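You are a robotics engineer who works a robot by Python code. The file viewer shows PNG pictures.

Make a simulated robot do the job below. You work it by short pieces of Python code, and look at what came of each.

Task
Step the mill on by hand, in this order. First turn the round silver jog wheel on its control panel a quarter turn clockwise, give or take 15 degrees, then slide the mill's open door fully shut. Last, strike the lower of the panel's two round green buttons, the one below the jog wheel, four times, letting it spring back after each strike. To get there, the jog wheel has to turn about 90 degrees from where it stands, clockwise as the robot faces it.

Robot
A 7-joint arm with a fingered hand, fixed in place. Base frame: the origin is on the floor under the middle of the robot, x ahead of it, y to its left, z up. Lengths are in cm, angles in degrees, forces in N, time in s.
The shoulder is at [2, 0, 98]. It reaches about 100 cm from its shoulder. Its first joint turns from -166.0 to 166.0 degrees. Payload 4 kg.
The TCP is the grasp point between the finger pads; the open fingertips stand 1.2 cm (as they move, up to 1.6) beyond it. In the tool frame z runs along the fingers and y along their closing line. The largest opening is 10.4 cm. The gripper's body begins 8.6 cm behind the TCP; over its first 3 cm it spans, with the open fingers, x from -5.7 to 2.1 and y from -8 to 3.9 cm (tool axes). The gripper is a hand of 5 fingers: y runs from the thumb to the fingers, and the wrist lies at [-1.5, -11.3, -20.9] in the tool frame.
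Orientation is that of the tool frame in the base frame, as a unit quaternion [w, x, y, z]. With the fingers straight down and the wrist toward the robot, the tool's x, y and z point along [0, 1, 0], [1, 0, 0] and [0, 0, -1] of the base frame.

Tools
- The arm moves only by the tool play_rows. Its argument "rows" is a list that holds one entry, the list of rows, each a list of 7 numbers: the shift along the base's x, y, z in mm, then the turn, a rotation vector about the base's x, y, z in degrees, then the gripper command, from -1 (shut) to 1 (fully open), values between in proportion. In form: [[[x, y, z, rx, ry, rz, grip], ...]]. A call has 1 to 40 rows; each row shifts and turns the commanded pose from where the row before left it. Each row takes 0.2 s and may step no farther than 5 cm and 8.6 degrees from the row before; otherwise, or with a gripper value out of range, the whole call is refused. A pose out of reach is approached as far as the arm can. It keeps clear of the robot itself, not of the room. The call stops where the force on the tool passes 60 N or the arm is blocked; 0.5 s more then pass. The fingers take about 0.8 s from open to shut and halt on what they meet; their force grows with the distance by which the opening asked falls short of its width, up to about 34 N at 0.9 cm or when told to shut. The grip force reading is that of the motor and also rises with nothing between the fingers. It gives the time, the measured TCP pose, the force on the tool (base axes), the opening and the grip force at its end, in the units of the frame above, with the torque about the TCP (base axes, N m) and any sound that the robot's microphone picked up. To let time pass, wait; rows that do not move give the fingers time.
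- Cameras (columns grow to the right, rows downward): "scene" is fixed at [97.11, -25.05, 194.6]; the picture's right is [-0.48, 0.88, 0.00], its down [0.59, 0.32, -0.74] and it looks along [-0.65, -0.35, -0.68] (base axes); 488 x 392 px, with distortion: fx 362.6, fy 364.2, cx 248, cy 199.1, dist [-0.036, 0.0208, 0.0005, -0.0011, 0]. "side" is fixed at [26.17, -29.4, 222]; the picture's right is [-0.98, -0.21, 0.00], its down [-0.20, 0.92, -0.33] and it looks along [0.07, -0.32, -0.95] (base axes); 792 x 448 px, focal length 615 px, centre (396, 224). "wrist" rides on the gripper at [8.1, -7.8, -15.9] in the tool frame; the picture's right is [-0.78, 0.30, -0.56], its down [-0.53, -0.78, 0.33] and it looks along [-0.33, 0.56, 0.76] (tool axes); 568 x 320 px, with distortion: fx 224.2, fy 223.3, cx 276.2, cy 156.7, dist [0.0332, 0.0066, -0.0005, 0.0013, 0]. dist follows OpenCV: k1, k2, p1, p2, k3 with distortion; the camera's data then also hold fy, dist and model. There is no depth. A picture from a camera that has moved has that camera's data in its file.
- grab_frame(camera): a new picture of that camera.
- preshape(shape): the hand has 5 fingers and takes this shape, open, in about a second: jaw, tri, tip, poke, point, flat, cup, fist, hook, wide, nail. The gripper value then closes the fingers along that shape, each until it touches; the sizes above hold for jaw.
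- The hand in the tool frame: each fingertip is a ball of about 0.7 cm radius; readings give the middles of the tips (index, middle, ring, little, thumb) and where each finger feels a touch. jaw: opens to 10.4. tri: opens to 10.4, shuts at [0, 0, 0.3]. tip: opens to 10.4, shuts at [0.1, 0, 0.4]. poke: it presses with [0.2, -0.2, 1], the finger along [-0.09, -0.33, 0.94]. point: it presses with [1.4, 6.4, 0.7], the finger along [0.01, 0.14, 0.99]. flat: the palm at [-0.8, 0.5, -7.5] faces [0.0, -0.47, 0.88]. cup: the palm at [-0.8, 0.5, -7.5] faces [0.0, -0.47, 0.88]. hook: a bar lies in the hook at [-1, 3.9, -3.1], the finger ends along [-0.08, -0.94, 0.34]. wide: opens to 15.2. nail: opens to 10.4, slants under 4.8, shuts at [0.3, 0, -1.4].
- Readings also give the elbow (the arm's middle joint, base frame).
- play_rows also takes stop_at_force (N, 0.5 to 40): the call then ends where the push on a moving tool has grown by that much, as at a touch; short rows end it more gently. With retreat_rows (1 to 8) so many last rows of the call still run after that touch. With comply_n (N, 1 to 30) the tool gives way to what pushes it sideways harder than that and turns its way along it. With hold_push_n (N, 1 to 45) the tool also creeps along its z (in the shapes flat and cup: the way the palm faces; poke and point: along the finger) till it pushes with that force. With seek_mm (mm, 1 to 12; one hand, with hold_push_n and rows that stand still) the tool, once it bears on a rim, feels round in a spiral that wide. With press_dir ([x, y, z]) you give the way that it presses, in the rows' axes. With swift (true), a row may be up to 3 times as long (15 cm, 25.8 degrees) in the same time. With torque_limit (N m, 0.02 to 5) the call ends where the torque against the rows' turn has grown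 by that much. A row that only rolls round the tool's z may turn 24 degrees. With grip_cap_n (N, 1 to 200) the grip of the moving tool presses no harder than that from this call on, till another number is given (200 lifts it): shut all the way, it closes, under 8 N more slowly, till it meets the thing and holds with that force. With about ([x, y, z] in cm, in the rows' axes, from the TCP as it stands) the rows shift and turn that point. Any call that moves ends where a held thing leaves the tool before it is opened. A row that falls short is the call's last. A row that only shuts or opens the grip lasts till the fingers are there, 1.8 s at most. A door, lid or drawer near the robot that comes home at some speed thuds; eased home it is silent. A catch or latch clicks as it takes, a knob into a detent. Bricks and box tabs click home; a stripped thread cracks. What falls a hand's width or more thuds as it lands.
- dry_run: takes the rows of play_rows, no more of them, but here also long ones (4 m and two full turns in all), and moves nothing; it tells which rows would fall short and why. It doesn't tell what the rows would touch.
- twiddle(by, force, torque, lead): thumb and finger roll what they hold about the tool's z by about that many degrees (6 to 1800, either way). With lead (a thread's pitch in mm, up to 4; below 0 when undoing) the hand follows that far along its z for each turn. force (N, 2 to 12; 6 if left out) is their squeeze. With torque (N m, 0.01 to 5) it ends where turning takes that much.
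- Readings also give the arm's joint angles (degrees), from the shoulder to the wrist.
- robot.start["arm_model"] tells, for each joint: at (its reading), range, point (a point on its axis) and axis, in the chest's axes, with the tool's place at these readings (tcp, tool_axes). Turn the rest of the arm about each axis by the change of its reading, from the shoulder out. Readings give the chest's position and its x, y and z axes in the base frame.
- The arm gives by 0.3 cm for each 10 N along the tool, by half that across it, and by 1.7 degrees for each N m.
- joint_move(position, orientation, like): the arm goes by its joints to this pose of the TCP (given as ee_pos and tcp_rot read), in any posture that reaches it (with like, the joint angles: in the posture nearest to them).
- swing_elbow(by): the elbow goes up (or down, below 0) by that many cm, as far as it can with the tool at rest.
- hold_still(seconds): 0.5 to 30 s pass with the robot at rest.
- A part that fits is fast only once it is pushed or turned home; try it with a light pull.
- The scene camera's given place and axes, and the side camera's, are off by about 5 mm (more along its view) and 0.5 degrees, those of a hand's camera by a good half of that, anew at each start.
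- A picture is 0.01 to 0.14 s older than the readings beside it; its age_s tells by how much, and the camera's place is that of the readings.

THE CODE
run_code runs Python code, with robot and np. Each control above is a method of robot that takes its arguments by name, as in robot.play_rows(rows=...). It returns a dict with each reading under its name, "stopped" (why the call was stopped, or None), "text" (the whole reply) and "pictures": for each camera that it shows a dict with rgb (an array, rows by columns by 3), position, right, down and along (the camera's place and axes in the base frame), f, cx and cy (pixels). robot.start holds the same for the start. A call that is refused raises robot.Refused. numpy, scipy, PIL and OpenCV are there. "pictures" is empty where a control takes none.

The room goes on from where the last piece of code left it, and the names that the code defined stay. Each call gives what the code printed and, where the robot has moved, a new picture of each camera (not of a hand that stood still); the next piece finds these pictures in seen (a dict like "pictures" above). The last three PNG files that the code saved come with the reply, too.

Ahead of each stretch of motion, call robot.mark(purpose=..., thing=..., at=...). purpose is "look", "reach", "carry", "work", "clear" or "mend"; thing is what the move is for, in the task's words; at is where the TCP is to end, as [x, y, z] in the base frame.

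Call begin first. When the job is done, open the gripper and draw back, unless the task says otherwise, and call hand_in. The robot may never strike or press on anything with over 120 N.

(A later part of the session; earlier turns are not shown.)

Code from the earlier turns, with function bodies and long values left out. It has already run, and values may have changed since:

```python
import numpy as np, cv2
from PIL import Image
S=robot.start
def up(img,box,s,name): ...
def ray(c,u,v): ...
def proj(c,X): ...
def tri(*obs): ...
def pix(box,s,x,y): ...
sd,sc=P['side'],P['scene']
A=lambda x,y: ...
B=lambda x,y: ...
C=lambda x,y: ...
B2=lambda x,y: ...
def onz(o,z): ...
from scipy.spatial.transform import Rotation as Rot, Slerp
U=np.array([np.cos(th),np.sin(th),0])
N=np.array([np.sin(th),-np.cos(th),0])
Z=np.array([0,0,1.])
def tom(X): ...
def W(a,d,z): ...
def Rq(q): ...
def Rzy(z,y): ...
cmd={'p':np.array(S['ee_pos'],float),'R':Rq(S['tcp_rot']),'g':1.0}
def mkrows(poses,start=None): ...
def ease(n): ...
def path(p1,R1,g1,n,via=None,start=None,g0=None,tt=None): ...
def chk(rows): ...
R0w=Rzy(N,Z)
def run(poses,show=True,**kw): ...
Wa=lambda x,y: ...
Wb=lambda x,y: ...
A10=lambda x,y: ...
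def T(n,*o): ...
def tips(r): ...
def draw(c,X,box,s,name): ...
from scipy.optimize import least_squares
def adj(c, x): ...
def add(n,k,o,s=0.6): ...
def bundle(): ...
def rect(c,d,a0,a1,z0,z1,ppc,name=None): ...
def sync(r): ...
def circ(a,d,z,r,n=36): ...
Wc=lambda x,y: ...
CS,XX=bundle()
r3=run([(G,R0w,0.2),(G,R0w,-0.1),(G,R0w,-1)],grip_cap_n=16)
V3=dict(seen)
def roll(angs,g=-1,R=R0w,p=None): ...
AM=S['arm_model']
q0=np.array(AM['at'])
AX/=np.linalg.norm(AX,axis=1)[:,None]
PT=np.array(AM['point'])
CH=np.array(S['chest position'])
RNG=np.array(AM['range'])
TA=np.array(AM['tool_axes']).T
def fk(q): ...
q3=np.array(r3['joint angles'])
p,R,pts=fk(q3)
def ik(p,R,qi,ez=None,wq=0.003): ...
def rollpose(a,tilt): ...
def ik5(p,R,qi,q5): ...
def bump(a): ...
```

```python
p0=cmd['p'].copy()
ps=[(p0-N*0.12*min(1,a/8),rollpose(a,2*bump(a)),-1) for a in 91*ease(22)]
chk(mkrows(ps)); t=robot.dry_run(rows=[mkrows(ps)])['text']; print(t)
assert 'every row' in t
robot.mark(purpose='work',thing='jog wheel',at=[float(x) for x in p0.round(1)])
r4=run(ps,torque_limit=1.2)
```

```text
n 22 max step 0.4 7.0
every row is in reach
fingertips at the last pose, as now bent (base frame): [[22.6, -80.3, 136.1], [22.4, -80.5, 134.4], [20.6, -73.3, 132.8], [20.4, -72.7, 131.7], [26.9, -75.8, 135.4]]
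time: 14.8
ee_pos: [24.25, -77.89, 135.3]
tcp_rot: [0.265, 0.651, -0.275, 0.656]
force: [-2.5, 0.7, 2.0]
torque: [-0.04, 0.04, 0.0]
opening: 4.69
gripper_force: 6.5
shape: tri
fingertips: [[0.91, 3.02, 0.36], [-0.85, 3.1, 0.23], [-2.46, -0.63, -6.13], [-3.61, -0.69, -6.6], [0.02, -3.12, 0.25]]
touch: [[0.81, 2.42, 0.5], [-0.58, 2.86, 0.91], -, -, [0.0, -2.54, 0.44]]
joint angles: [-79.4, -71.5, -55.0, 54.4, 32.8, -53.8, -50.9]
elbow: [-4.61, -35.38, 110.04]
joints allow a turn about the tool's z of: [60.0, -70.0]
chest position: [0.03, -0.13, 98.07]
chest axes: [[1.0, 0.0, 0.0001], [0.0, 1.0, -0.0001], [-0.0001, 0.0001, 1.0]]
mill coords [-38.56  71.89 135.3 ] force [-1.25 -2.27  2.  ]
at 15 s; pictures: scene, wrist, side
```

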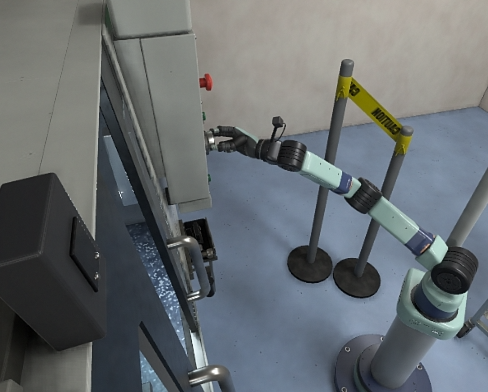

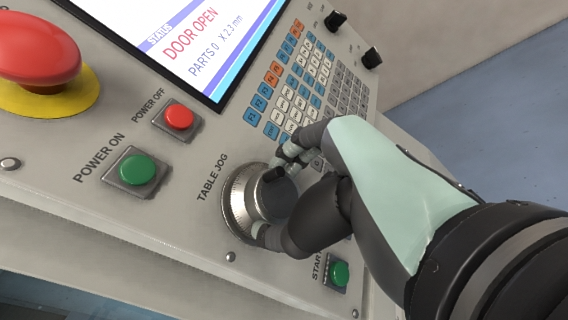

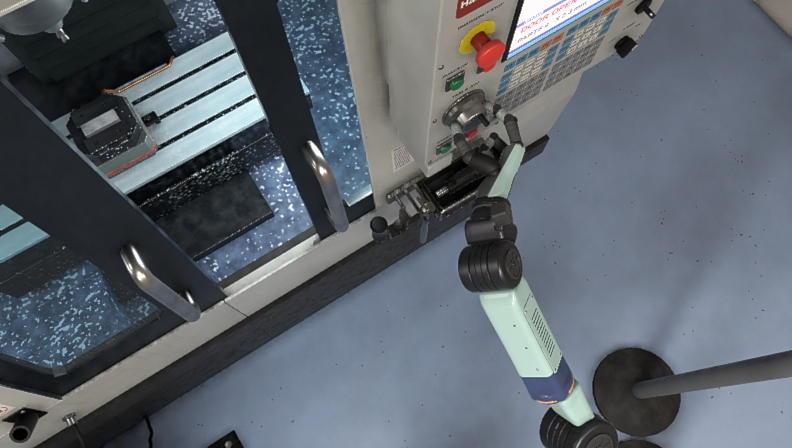

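```python
V4=dict(seen); w4=V4['wrist']
rect(adj(w4,CS[2]),71.29,-33.5,-43.5,140.5,130.5,90,'a.png')
rect(adj(w4,CS[2]),73.8,-31,-43,130,118,75,'b.png')
up(w4['rgb'],(200,130,380,320),5,'c.png')
```

```text
at 15 s; pictures: a.png, b.png, c.png
```

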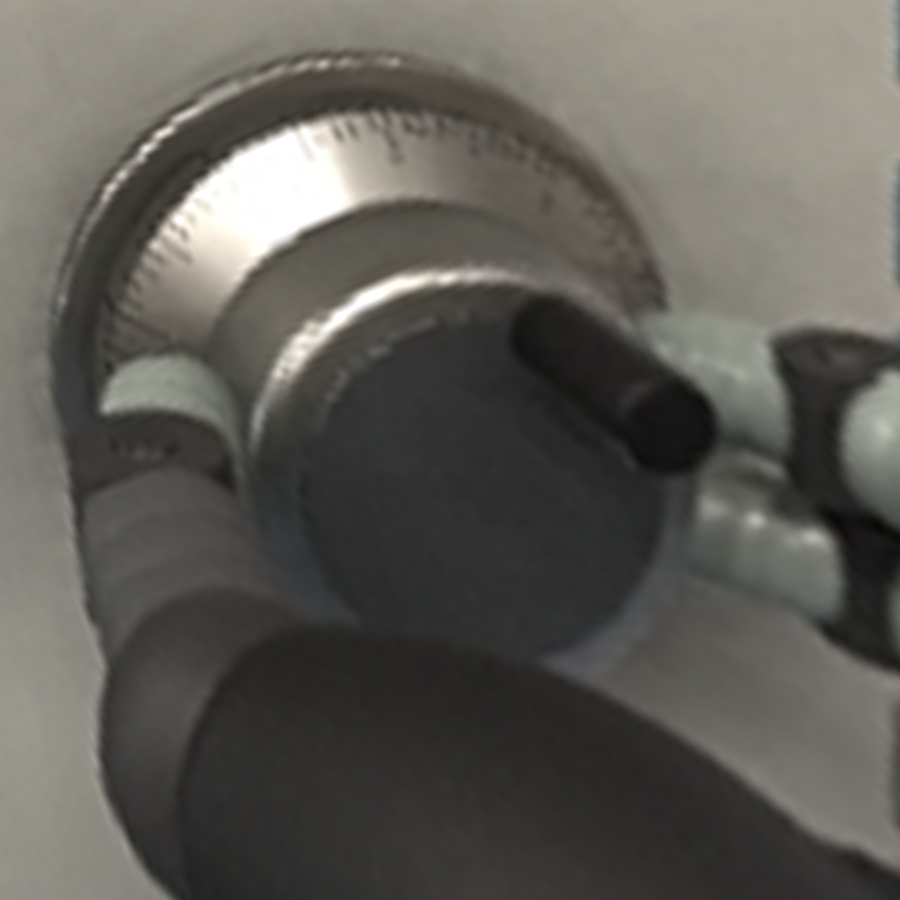

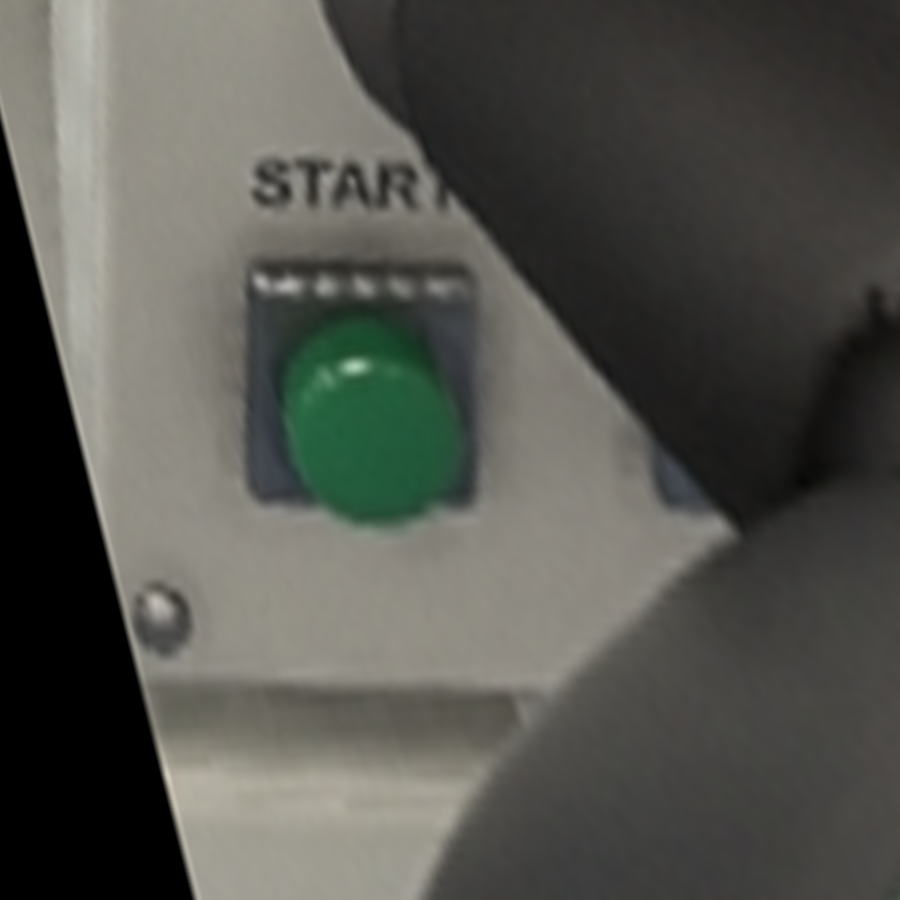

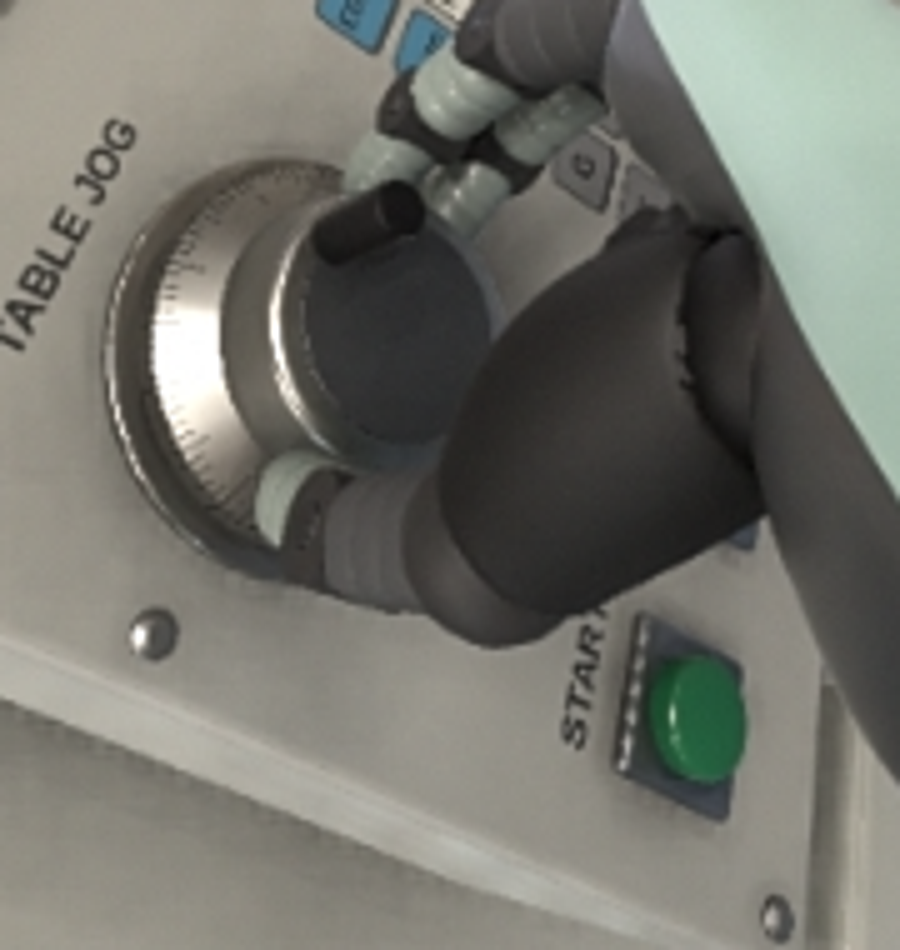

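```python
Wd=lambda x,y:(w4,)+pix((200,130),5,x,y)
add('glow',2,Wd(708,720),.5);add('screw2',2,Wd(153,634),.4);add('face',2,Wd(397,335),.6)
CS,XX=bundle()
sdc,scc=adj(sd,CS[0]),adj(sc,CS[1])
def fix(o): return ((sdc if o[0] is sd else scc),)+o[1:]
A7=lambda x,y:(sd,)+pix((270,110),7,x,y)
A8=lambda x,y:(sd,)+pix((90,220),7,x,y)
for n,a,b in [('R top root',A7(262,255),B2(137,220)),('R top bend',A7(385,440),B2(250,210)),('R bot bend',A7(497,805),B2(320,462)),('L top root',A8(262,212),B2(245,897)),('L top bend',A8(375,410),B2(400,865)),('R door corner',A7(355,912),B2(285,660))]:
    T(n,fix(a),fix(b))
def ond(o,d):
    p,r=ray(*o); return p+r*(d-p@N)/(r@N)
for n,o in [('R door edge bot',A7(355,912)),('R door edge up',A7(0,120)),('L door edge bot',A8(960,535)),('L door edge up',A8(400,0))]:
    print(n,tom(ond(fix(o),88.9)))
R1=Rzy(N,-U)
def bez(Ps,s):
    Ps=[np.array(p,float) for p in Ps]
    while len(Ps)>1: Ps=[(1-s)*a+s*b for a,b in zip(Ps,Ps[1:])]
    return Ps[0]
def spline(Ps,R1_,g1,n,R0_=None,g0=None,tt=None):
    ss=np.linspace(0,1,400);Q=np.array([bez(Ps,s) for s in ss]);L=np.r_[0,np.cumsum(np.linalg.norm(np.diff(Q,axis=0),axis=1))];L/=L[-1]
    sl=Slerp([0,1],Rot.concatenate([cmd['R'] if R0_ is None else R0_,R1_])); g0=cmd['g'] if g0 is None else g0
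    return [(bez(Ps,np.interp(t,L,ss)),sl(min(t,1)),g0+(g1-g0)*t) for t in (ease(n) if tt is None else tt)]
p0=np.array(r4['ee_pos'],float); cmd['p']=p0
H0=W(-16.4,73,107.5)
ps=[(p0,cmd['R'],0.1),(p0,cmd['R'],0.35),(p0-N*.6,cmd['R'],0.4),(p0-N*2,cmd['R'],0.4)]
tt=np.cumsum([2,2.6,3.2,3.6,3.8,4,4,4,4,3.8,3.6,3.2,2.6,2,1.3,.7]);tt/=tt[-1]
ps+=spline([p0-N*2,p0-N*12,W(-19,61,108),H0],R1,1,0,g0=.4,tt=tt)
chk(mkrows(ps)); print(np.array([tom(p[0]) for p in ps]))
print(robot.dry_run(rows=[mkrows(ps+[(W(-16.4,83.5,107.5),R1,1),(W(-5,83.5,107.5),R1,1),(W(10,83.5,107.5),R1,1)])])['text'])
```

```text
[[ 0.15  0.03  0.19 -0.26  0.09 -0.09]
 [-0.2   0.09 -0.17 -0.1  -0.26 -0.16]
 [ 0.11  0.21 -0.61  0.11 -0.32  0.24]] cost 22.326817958378722
cbase [-36.93  71.04 135.88]
ctip [-36.95  69.25 135.98]
estop [-38.63  71.31 153.5 ]
face [-38.54  71.26 135.1 ]
glow [-35.82  73.67 124.34]
gup [-35.86  73.73 145.43]
screw [-33.14  74.54 150.9 ]
screw2 [-33.2   74.58 135.99]
R top root [-16.58  89.66 120.07] [0.25, 0.25]
R top bend [-16.63  83.77 118.96] [0.12, 0.12]
R bot bend [-16.53  82.03  93.88] [0.13, 0.13]
L top root [ 19.49  90.04 119.28] [0.34, 0.34]
L top bend [ 19.6   83.97 118.67] [0.08, 0.08]
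R door corner [-12.04  86.6   78.51] [0.23, 0.23]
R door edge bot [-12.4  88.9  70.9]
R door edge up [-11.34  88.9  133.68]
L door edge bot [14.56 88.9  71.43]
L door edge up [ 13.08  88.9  126.93]
n 20 max step 35.0 0.1
[[-38.56  71.89 135.3 ]
 [-38.56  71.89 135.3 ]
 [-38.56  71.29 135.3 ]
 [-38.56  69.89 135.3 ]
 [-38.35  68.19 135.01]
 [-37.55  66.4  133.89]
 [-36.15  64.93 131.97]
 [-34.39  63.93 129.56]
 [-32.45  63.36 126.92]
 [-30.36  63.13 124.12]
 [-28.26  63.22 121.33]
 [-26.14  63.61 118.56]
 [-24.03  64.31 115.86]
 [-22.05  65.31 113.38]
 [-20.22  66.63 111.18]
 [-18.69  68.21 109.46]
 [-17.58  69.85 108.34]
 [-16.89  71.34 107.75]
 [-16.54  72.41 107.55]
 [-16.4   73.   107.5 ]]
every row is in reach
fingertips at the last pose, as now bent (base frame): [[64.9, -53.8, 108.4], [64.7, -53.8, 106.6], [62.8, -46.7, 105.0], [62.5, -46.3, 103.8], [69.1, -49.4, 107.6]]
at 15 s; pictures: scene, wrist, side
```

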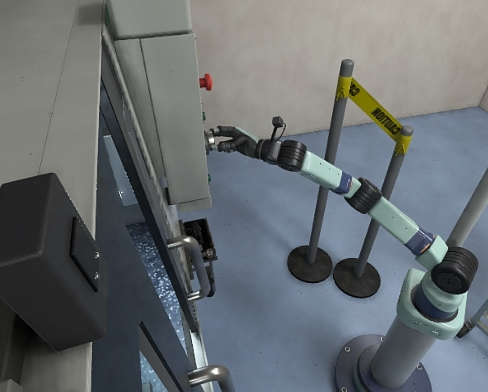

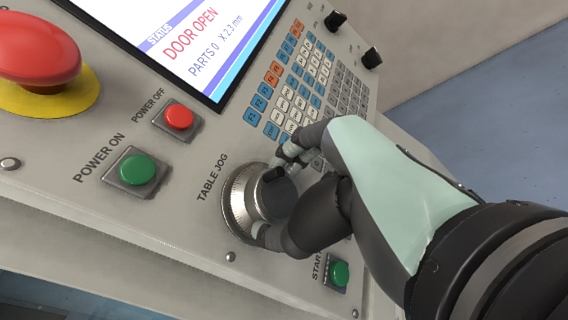

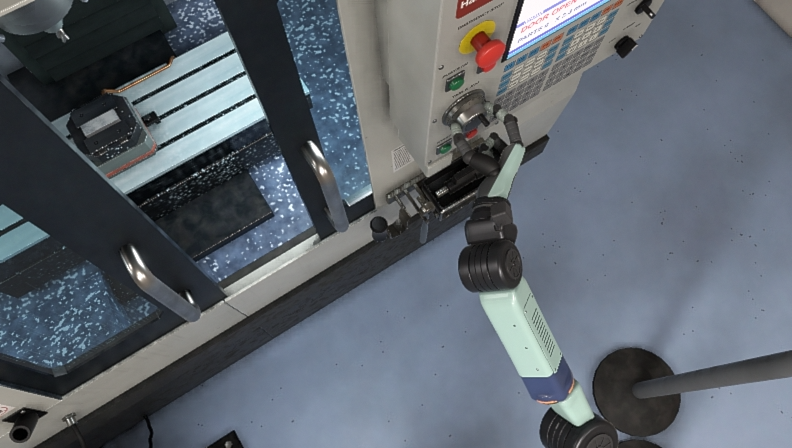

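```python
def mark(purpose,thing,at): robot.mark(purpose=purpose,thing=thing,at=[float(x) for x in np.round(at,1)])
mark('clear','jog wheel',p0-N*5)
Rc=cmd['R']
r=run([(p0,Rc,0.1),(p0,Rc,0.35),(p0-N*.6,Rc,0.4),(p0-N*2.2,Rc,0.4),(p0-N*4,Rc,0.4),(p0-N*5,Rc,0.4)],grip_cap_n=200)
assert r['stopped'] is None
H0=W(-16.55,73.5,107.5)
mark('reach','door handle',H0)
ps=spline([cmd['p'],W(-33,63,128),W(-18,63,108),H0],R1,1,15); chk(mkrows(ps))
r5=run(ps)
r5=robot.preshape(shape='jaw');print(r5['text'])
```

```text
time: 17.8
ee_pos: [20.68, -74.29, 135.25]
tcp_rot: [0.264, 0.651, -0.274, 0.657]
force: [-0.8, -0.6, 0.1]
torque: [-0.03, 0.01, 0.01]
opening: 7.25
gripper_force: 0.1
shape: tri
fingertips: [[0.9, 4.29, 0.49], [-0.95, 4.27, 0.42], [-2.48, -0.71, -5.51], [-3.59, -0.8, -6.18], [-0.02, -4.35, 0.26]]
joint angles: [-71.8, -72.7, -52.5, 65.2, 35.1, -58.1, -49.8]
elbow: [-9.27, -34.76, 109.25]
joints allow a turn about the tool's z of: [80.0, -70.0]
chest position: [0.04, -0.14, 98.07]
chest axes: [[1.0, 0.0, 0.0], [0.0, 1.0, 0.0], [0.0, 0.0, 1.0]]
mill coords [-38.49  66.82 135.25] force [-0.99 -0.15  0.1 ]
n 15 max step 44.5 0.1
time: 21.3
ee_pos: [41.08, -63.33, 107.51]
tcp_rot: [0.268, 0.654, -0.266, 0.655]
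force: [-0.3, 0.2, -0.4]
torque: [-0.01, 0.02, 0.03]
opening: 10.33
gripper_force: 0.0
shape: tri
fingertips: [[0.9, 5.76, 0.27], [-0.74, 5.92, 0.4], [-2.48, -0.71, -5.51], [-3.59, -0.8, -6.18], [-0.04, -5.94, 0.23]]
joint angles: [-81.7, -68.8, -98.2, 93.2, 18.1, -73.3, 9.3]
elbow: [-3.23, -35.19, 111.95]
joints allow a turn about the tool's z of: [180.0, -250.0]
chest position: [0.04, -0.14, 98.07]
chest axes: [[1.0, 0.0, 0.0], [0.0, 1.0, 0.0], [0.0, 0.0, 1.0]]
mill coords [-16.38  73.69 107.51] force [-0.07 -0.35 -0.4 ]
time: 22.2
ee_pos: [41.05, -63.34, 107.51]
tcp_rot: [0.268, 0.654, -0.266, 0.655]
force: [-0.6, -0.7, 0.4]
torque: [-0.02, 0.02, 0.01]
opening: 10.34
gripper_force: 0.0
shape: jaw
fingertips: [[0.63, 5.82, 0.32], [-1.12, 5.93, 0.43], [-2.81, 5.06, 0.18], [-4.44, 4.68, -1.36], [-0.04, -5.94, 0.23]]
joint angles: [-81.7, -68.8, -98.2, 93.2, 18.2, -73.3, 9.2]
elbow: [-3.23, -35.19, 111.95]
chest position: [0.04, -0.14, 98.07]
chest axes: [[1.0, 0.0, 0.0], [0.0, 1.0, 0.0], [0.0, 0.0, 1.0]]
at 22 s; pictures: scene, wrist, side
```

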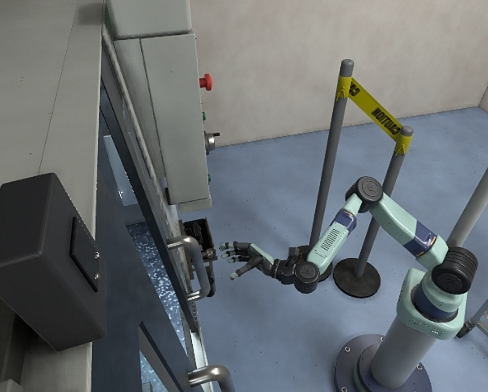

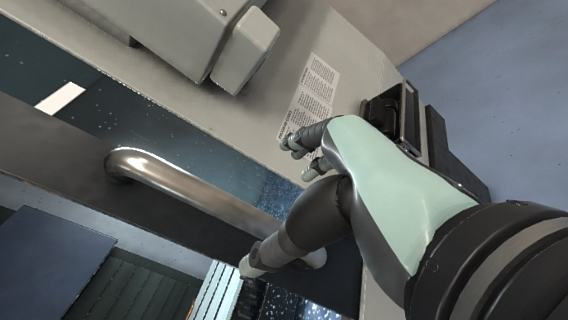

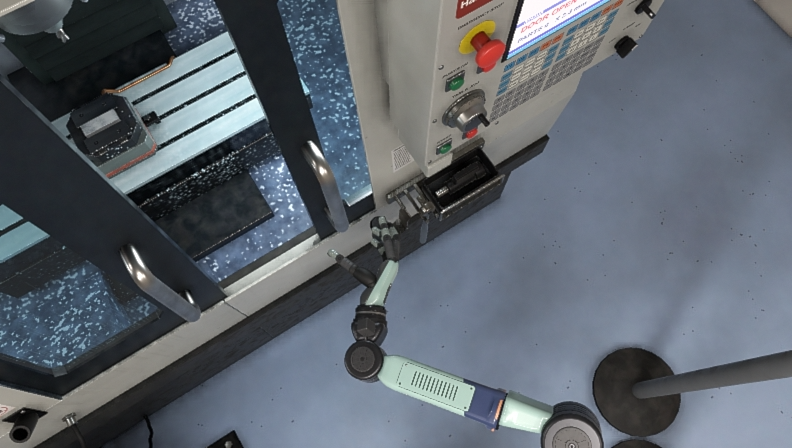

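```python
V5=dict(seen); w5=adj(V5['wrist'],CS[2])
def bar(c,a,d,r,zs):
    v=np.array([a,d])-tom(c['position'])[:2]; v/=np.linalg.norm(v); n=np.array([-v[1],v[0]])
    return np.array([W(a+k*r*n[0],d+k*r*n[1],z) for z in zs for k in(-1,1)])
zs=np.arange(96,118,2.)
draw(w5,bar(w5,-16.55,82.7,1.5,zs),(80,110,360,300),4,'a.png')
draw(sdc,bar(sdc,-16.55,82.7,1.5,zs),(290,130,370,250),8,'b.png')
draw(scc,bar(scc,-16.55,82.7,1.5,zs),(160,225,230,310),10,'c.png')
```

```text
at 22 s; pictures: a.png, b.png, c.png
```

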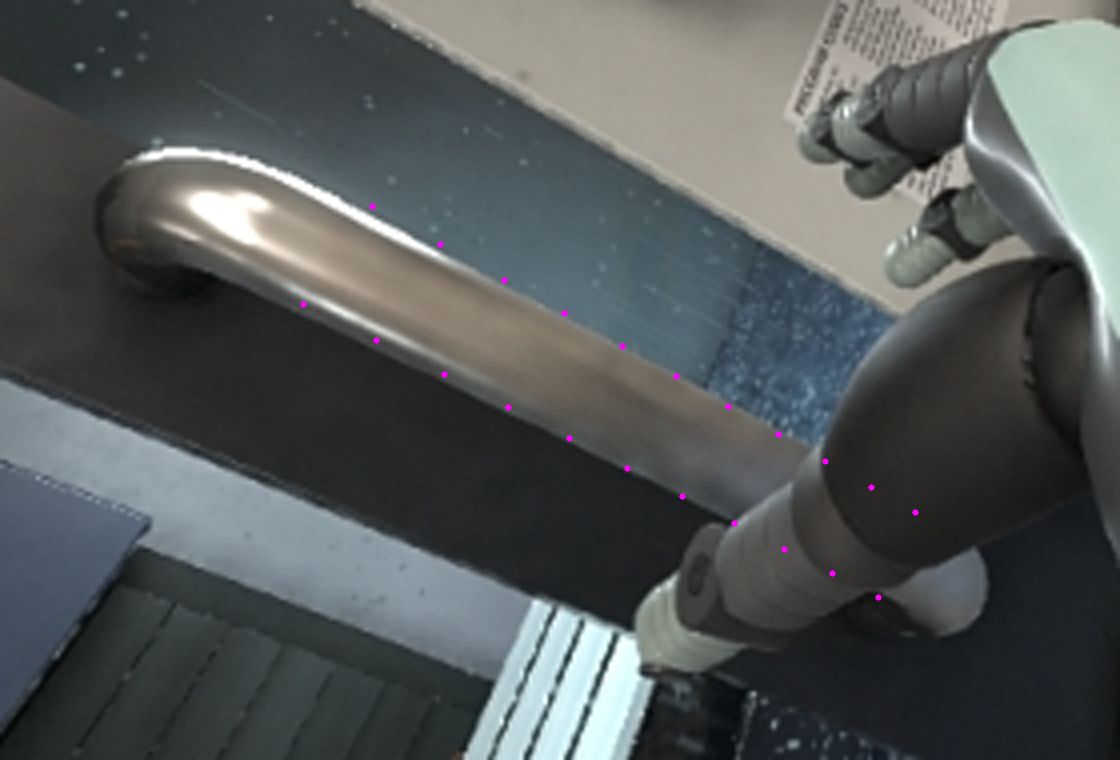

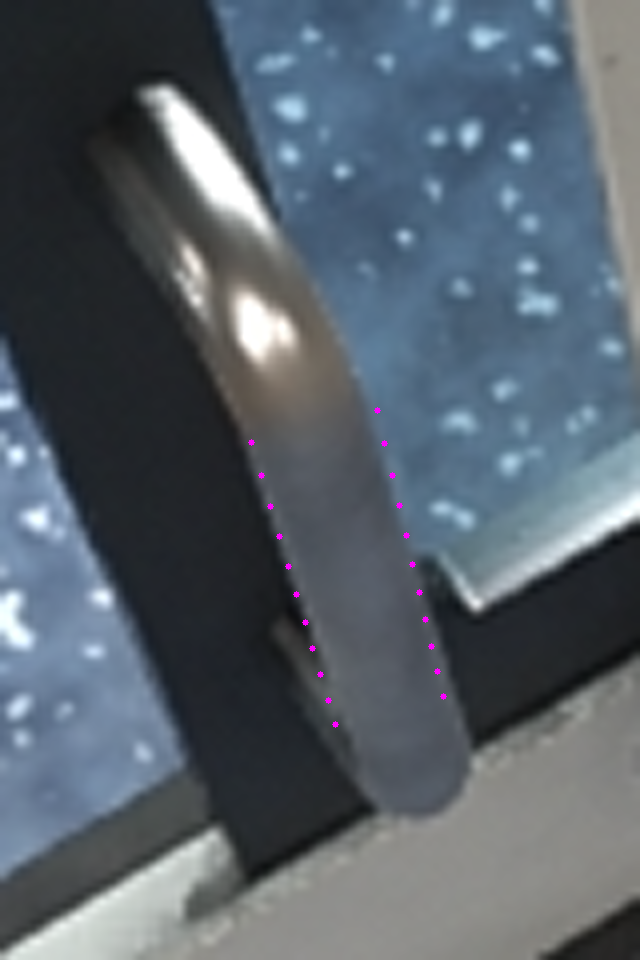

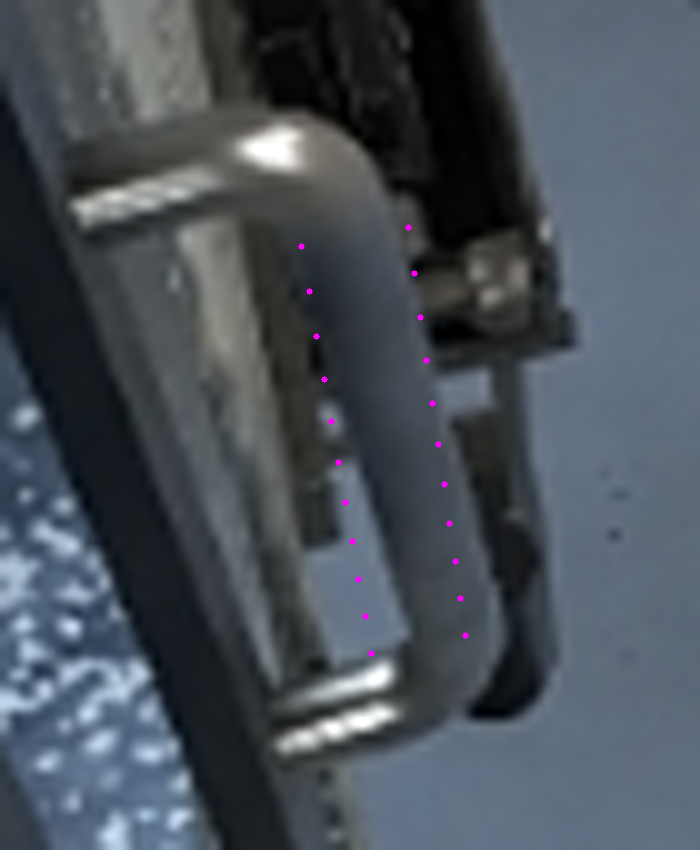

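```python
sync(r5)
R2=Rzy(N-0.06*Z,-U)
H1=W(-16.5,82.9,107.5)
mark('reach','door handle',H1)
ps=path(H1,R2,0.2,8)+[(H1,R2,-0.2),(H1,R2,-1)]
r6=run(ps,grip_cap_n=30)
```

```text
time: 27.6
ee_pos: [47.77, -70.07, 107.53]
tcp_rot: [0.261, 0.676, -0.275, 0.632]
force: [6.0, -9.2, 1.1]
mean force: [0.79, -2.8, 0.15]
torque: [-0.17, 0.27, 0.05]
opening: 1.25
gripper_force: 29.9
shape: jaw
fingertips: [[0.69, 1.09, 0.42], [-1.17, 0.98, 0.43], [-2.86, 1.35, -0.03], [-4.35, 1.66, -1.19], [-0.08, -1.89, 0.12]]
touch: [[0.68, 0.99, -0.2], [-1.12, 0.72, 0.06], [-2.81, 0.95, -0.25], [-4.24, 1.16, -1.12], [-0.01, -1.65, -0.34]]
joint angles: [-94.0, -71.7, -100.8, 71.2, 22.0, -64.2, 0.4]
elbow: [4.34, -36.46, 109.98]
joints allow a turn about the tool's z of: [180.0, -240.0]
chest position: [0.06, -0.16, 98.07]
chest axes: [[1.0, 0.0, -0.0002], [0.0, 1.0, 0.0002], [0.0002, -0.0002, 1.0]]
mill coords [-16.5   83.18 107.53] force [-2.36 10.73  1.1 ]
at 28 s; pictures: scene, wrist, side
```

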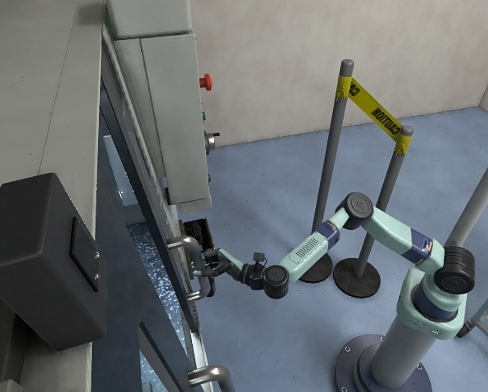

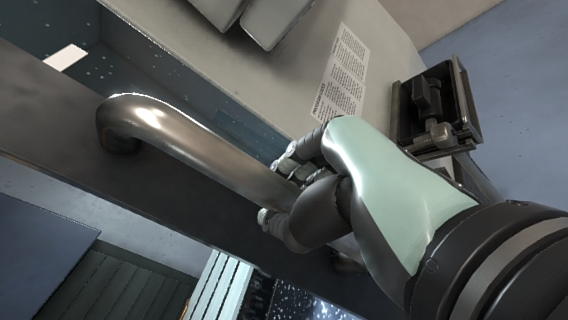

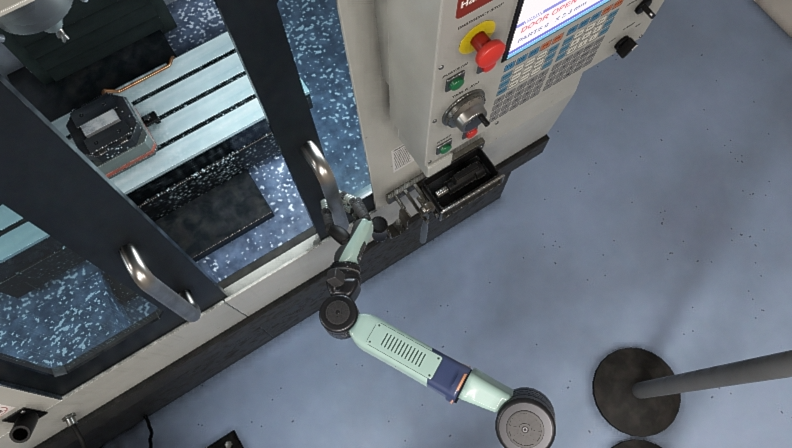

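```python
def ondoor(o,off=0):
    p,r=ray(*o); n=N-0.075*Z; return p+r*((W(0,88.9+off,107)-p)@n)/(r@n)
for n,o in [('R door edge bot',A7(355,912)),('R door edge up',A7(0,120)),('L door edge bot',A8(960,535)),('L door edge up',A8(400,0))]:
    print(n,tom(ondoor(fix(o))))
p0=cmd['p'].copy()
E=p0+U*21.5+N*0.4
ps=path(E,R2,-1,18); chk(mkrows(ps))
t=robot.dry_run(rows=[mkrows(ps+[(E+U*5,R2,-1)])])['text'];print(t); assert 'every row' in t
mark('work','door',p0+U*25)
r7=run(ps)
```

```text
R door edge bot [-11.97  86.7   77.6 ]
R door edge up [-11.65  90.67 130.55]
L door edge bot [13.8  86.73 78.01]
L door edge up [ 13.5   90.21 124.44]
n 18 max step 20.1 0.0
every row is in reach
fingertips at the last pose, as now bent (base frame): [[65.9, -52.3, 108.2], [65.9, -52.2, 106.4], [65.3, -52.1, 104.7], [64.2, -51.3, 103.3], [67.8, -50.0, 107.5]]
time: 31.8
ee_pos: [62.66, -55.43, 107.45]
tcp_rot: [0.264, 0.675, -0.278, 0.631]
force: [0.2, -17.0, -0.6]
torque: [-0.17, 0.21, 0.1]
opening: 1.18
gripper_force: 30.1
shape: jaw
fingertips: [[0.59, 1.23, 0.4], [-1.17, 0.98, 0.43], [-2.68, 1.52, 0.0], [-4.32, 1.93, -1.23], [0.04, -1.44, 0.07]]
touch: [[0.75, 1.29, -0.4], [-1.13, 0.92, 0.01], [-2.78, 1.11, -0.32], [-4.24, 1.51, -1.34], [0.08, -1.29, -0.61]]
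joint angles: [-116.1, -72.8, -101.3, 66.2, 22.6, -81.9, 0.2]
elbow: [17.78, -32.78, 109.1]
joints allow a turn about the tool's z of: [180.0, -220.0]
chest position: [0.04, -0.19, 98.07]
chest axes: [[1.0, 0.0, 0.0], [0.0, 1.0, 0.0005], [0.0, -0.0005, 1.0]]
mill coords [  4.38  83.54 107.45] force [-11.99  12.06  -0.6 ]
at 32 s; pictures: scene, wrist, side
```

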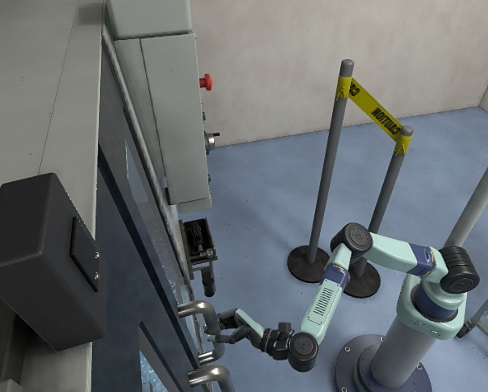

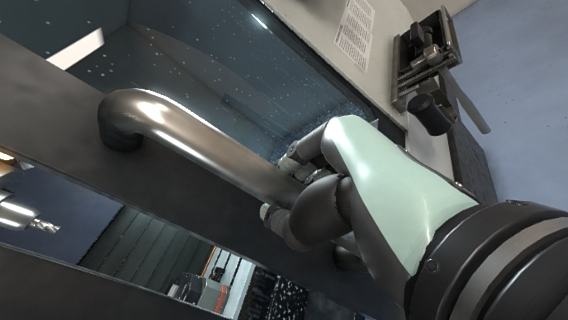

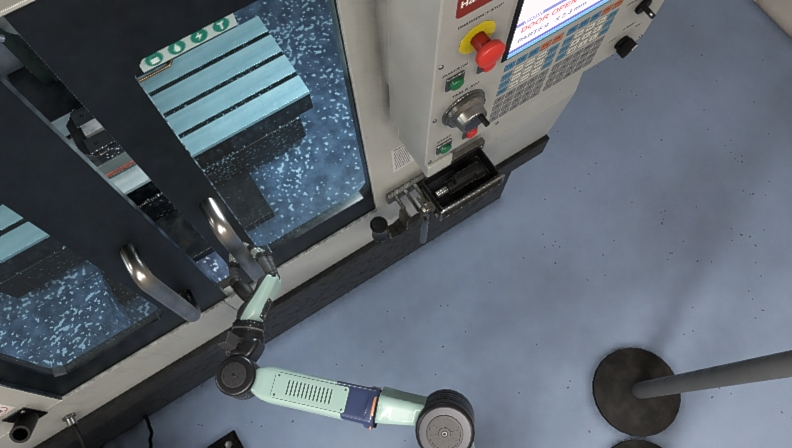

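```python
V7=dict(seen)
p0=cmd['p'].copy()
steps=np.cumsum([.4,.5,.5,.5,.5,.5,.5,.4,.3,.3,.3,.3,.3,.3,.3,.3,.3])
ps=[(p0+U*s+N*0.02*s,R2,-1) for s in steps]
mark('work','door',W(9.4,83.6,107.5))
r8=run(ps,stop_at_force=14)
```

```text
time: 35.6
ee_pos: [66.32, -52.45, 107.59]
tcp_rot: [0.27, 0.674, -0.276, 0.63]
force: [2.6, -9.3, -1.1]
torque: [-0.15, 0.04, 0.06]
opening: 1.19
gripper_force: 29.8
shape: jaw
fingertips: [[0.44, 1.34, 0.48], [-1.11, 0.76, 0.37], [-2.71, 1.4, -0.06], [-4.13, 2.16, -1.21], [0.17, -0.98, 0.05]]
touch: [[0.44, 1.79, -1.21], [-1.05, 1.15, -0.38], [-2.83, 1.17, -0.62], [-4.13, 1.66, -1.36], [0.09, -1.05, -0.89]]
joint angles: [-122.6, -73.8, -101.9, 61.3, 21.9, -84.2, -0.7]
elbow: [21.75, -30.58, 108.53]
joints allow a turn about the tool's z of: [190.0, -220.0]
chest position: [0.05, -0.16, 98.07]
chest axes: [[1.0, 0.0002, -0.0001], [-0.0002, 1.0, 0.0003], [0.0001, -0.0003, 1.0]]
heard: thud
stopped in row 17: the force on the tool changed by as much as was asked; the commanded pose now lies on the row's line, as far along as the tool got
mill coords [  9.07  84.07 107.59] force [-4.81  8.37 -1.1 ]
at 36 s; pictures: scene, wrist, side
```

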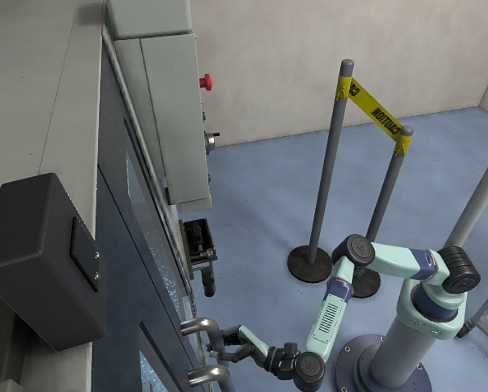

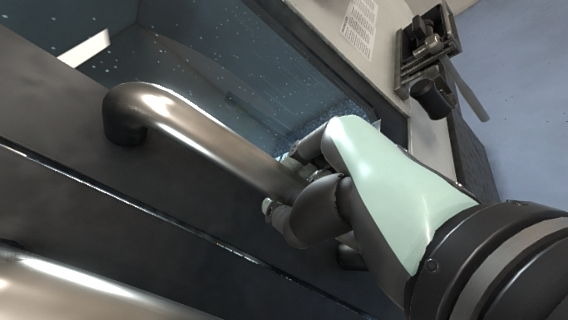

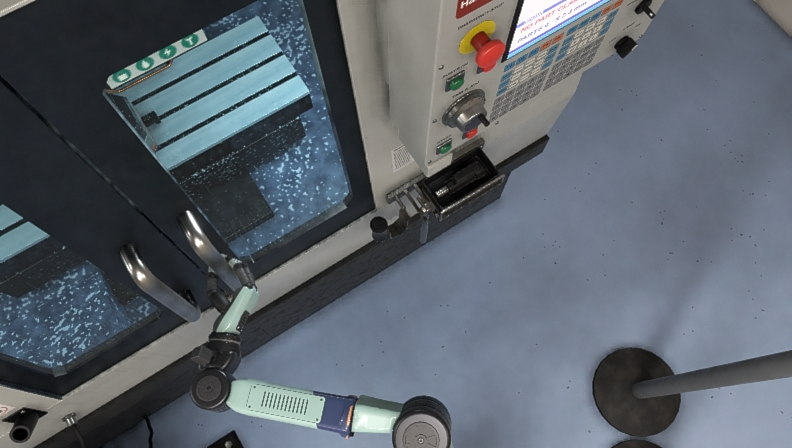

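```python
V8=dict(seen); w8=adj(V8['wrist'],CS[2]); s8=adj(V8['side'],CS[0])
def rectdoor(c,a0,a1,z0,z1,ppc,name):
    aa=np.arange(a0,a1,-1/ppc); zz=np.arange(z0,z1,-1/ppc)
    Ag,Zg=np.meshgrid(aa,zz); Ag=Ag.reshape(-1,1);Zg=Zg.reshape(-1,1)
    X=Ag*U+(88.9+0.075*(Zg-107))*N+Zg*Z
    uv=proj(c,X).astype(np.float32).reshape(len(zz),len(aa),2)
    im=cv2.remap(c['rgb'],uv[...,0],uv[...,1],cv2.INTER_CUBIC)
    im=(255*(im/255.)**0.6).astype(np.uint8)
    Image.fromarray(im).save(name)
rectdoor(w8,22,2,126,100,40,'a.png')
rectdoor(s8,30,-35,150,72,14,'b.png')
up(V8['side']['rgb'],(490,0,640,80),7,'c.png')
```

```text
at 36 s; pictures: a.png, b.png, c.png
```

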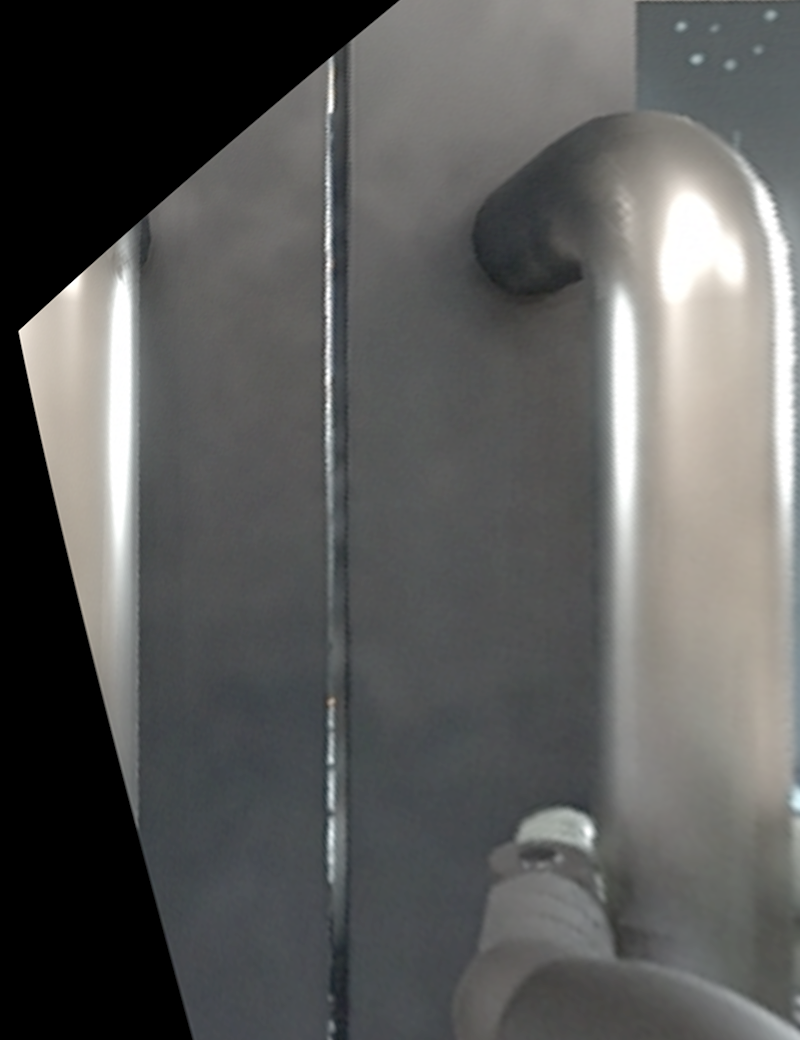

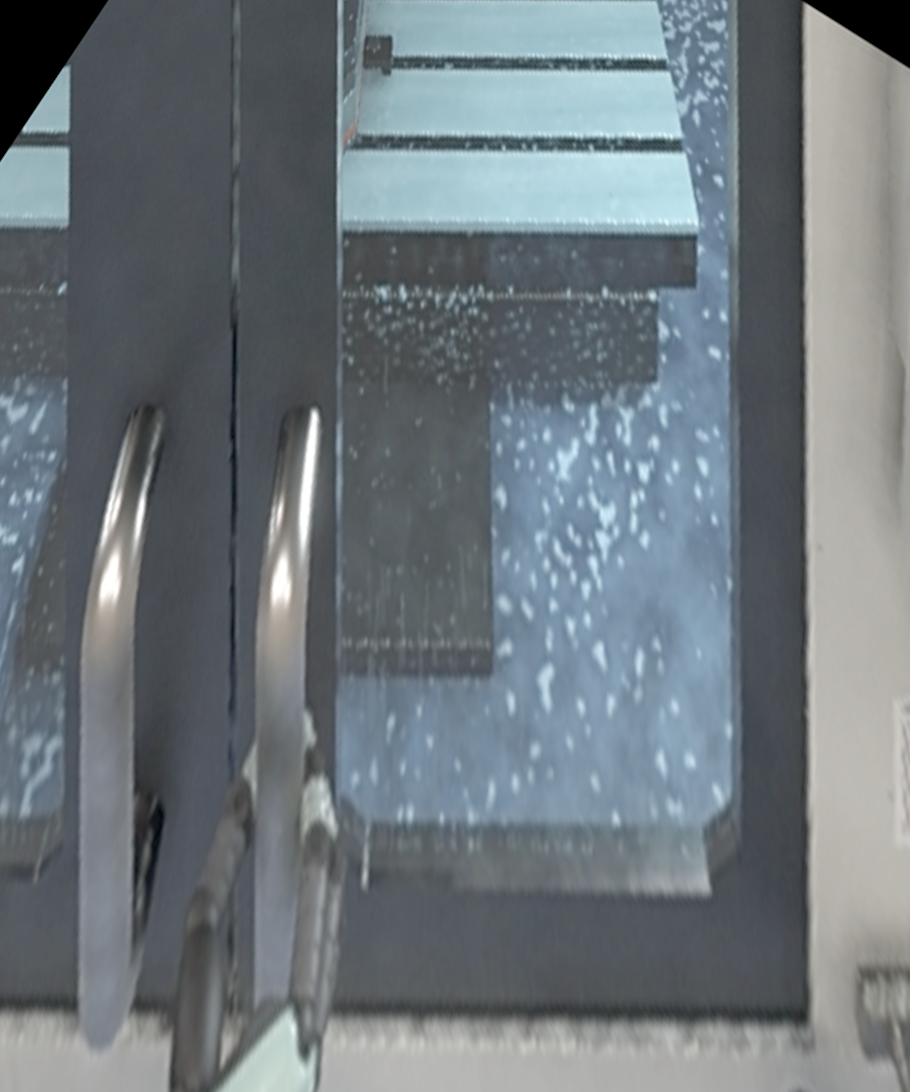

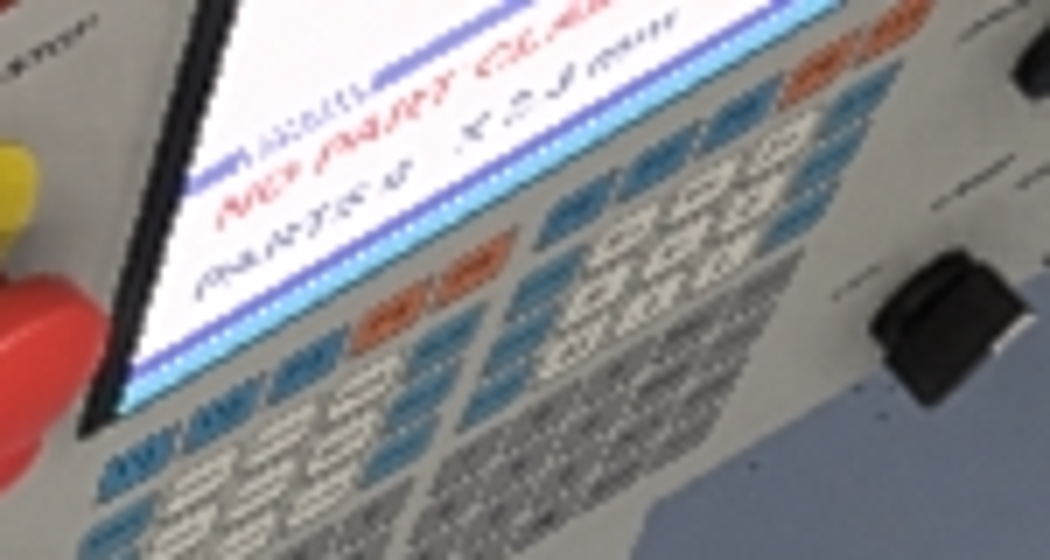

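```python
for n,o in [('L corner',A8(960,535)),('sill seam top',A8(937,566))]:
    print(n,tom(onz(fix(o),78)))
rectdoor(sdc,22,6,95,60,40,'a.png')
rectdoor(adj(V7['wrist'],CS[2]),22,2,126,100,40,'b.png')
```

```text
L corner [13.8  86.73 78.  ]
sill seam top [14.96 86.21 78.  ]
at 36 s; pictures: a.png, b.png
```

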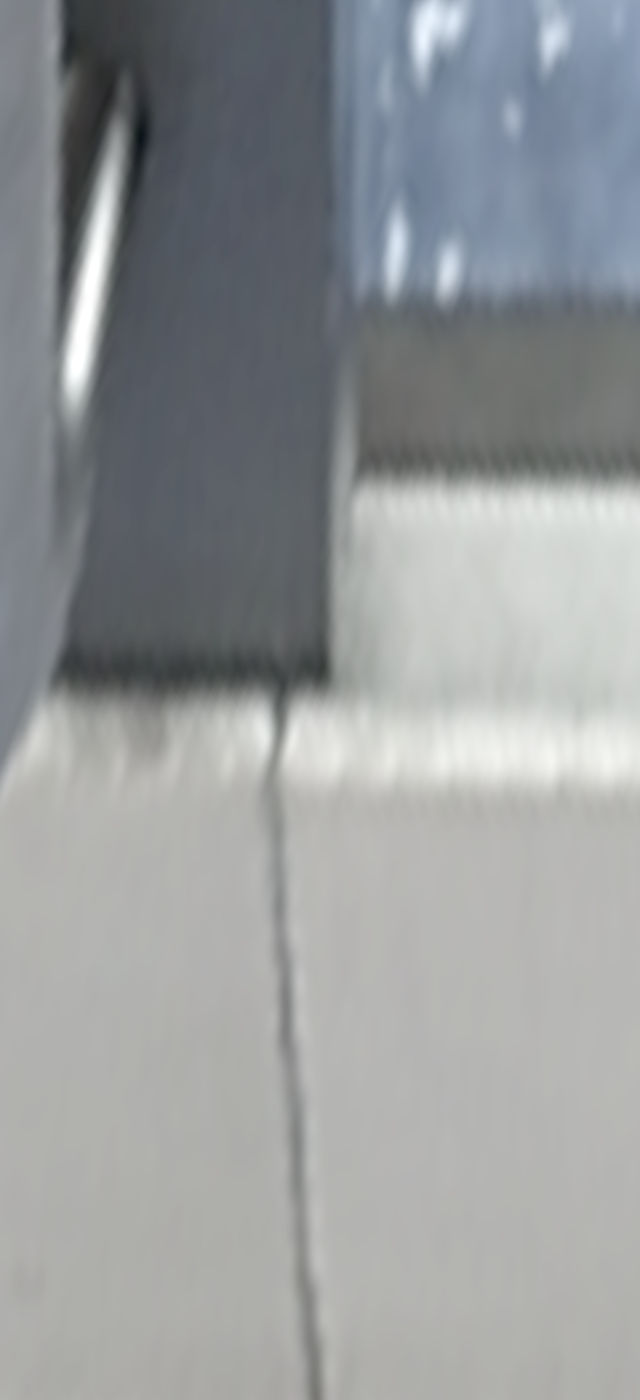

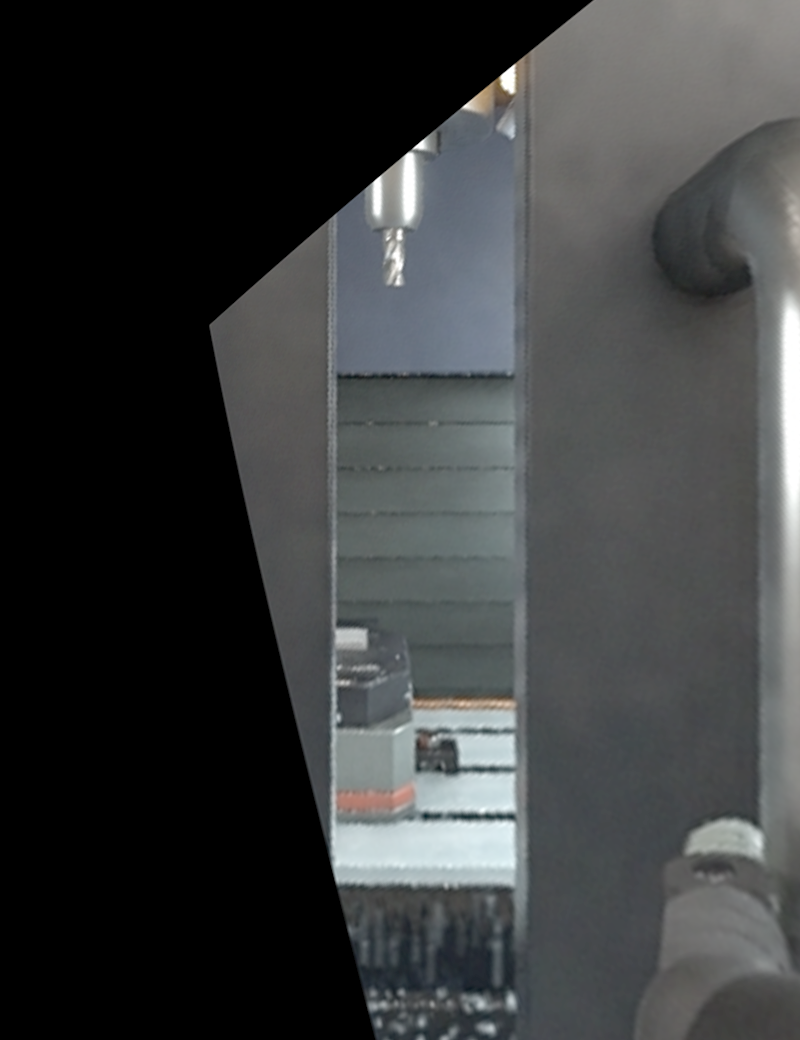

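```python
p0=cmd['p'].copy(); Rc=cmd['R']
E=p0-N*9-U*0.5
mark('clear','door handle',E)
ps=[(p0,Rc,-0.4),(p0,Rc,0.0),(p0,Rc,0.25)]+path(E,Rc,0.5,7,g0=0.25)
r9=run(ps,grip_cap_n=200)
assert r9['stopped'] is None
mark('reach','lower green button',W(-35.85,70,124.4))
r9=robot.preshape(shape='poke');print(r9['text'])
```

```text
time: 40.2
ee_pos: [59.48, -46.02, 107.45]
tcp_rot: [0.269, 0.674, -0.277, 0.63]
force: [0.3, 0.1, 0.4]
torque: [-0.02, 0.0, -0.04]
opening: 7.78
gripper_force: 0.0
shape: jaw
fingertips: [[0.64, 4.49, 0.38], [-1.09, 4.62, 0.45], [-2.83, 4.56, -0.02], [-4.18, 4.71, -1.34], [-0.06, -4.73, 0.28]]
joint angles: [-113.8, -68.6, -100.3, 83.6, 25.7, -96.1, 4.7]
elbow: [16.32, -32.28, 111.64]
joints allow a turn about the tool's z of: [180.0, -210.0]
chest position: [0.04, -0.14, 98.07]
chest axes: [[1.0, 0.0, 0.0], [0.0, 1.0, 0.0], [0.0, 0.0, 1.0]]
mill coords [  8.87  74.68 107.45] force [0.28 0.14 0.4 ]
time: 41.8
ee_pos: [59.48, -46.02, 107.42]
tcp_rot: [0.269, 0.674, -0.277, 0.63]
force: [0.2, 0.1, 0.1]
torque: [0.0, 0.0, 0.0]
opening: 0.02
gripper_force: 0.1
shape: poke
fingertips: [[0.19, 0.41, 0.44], [-0.96, -0.26, -4.56], [-2.49, -0.65, -4.97], [-3.85, -0.92, -5.54], [1.36, -0.03, -3.72]]
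joint angles: [-113.8, -68.6, -100.3, 83.6, 25.7, -96.1, 4.7]
elbow: [16.32, -32.28, 111.64]
chest position: [0.04, -0.14, 98.07]
chest axes: [[1.0, 0.0, 0.0], [0.0, 1.0, 0.0], [0.0, 0.0, 1.0]]
at 42 s; pictures: scene, wrist, side
```

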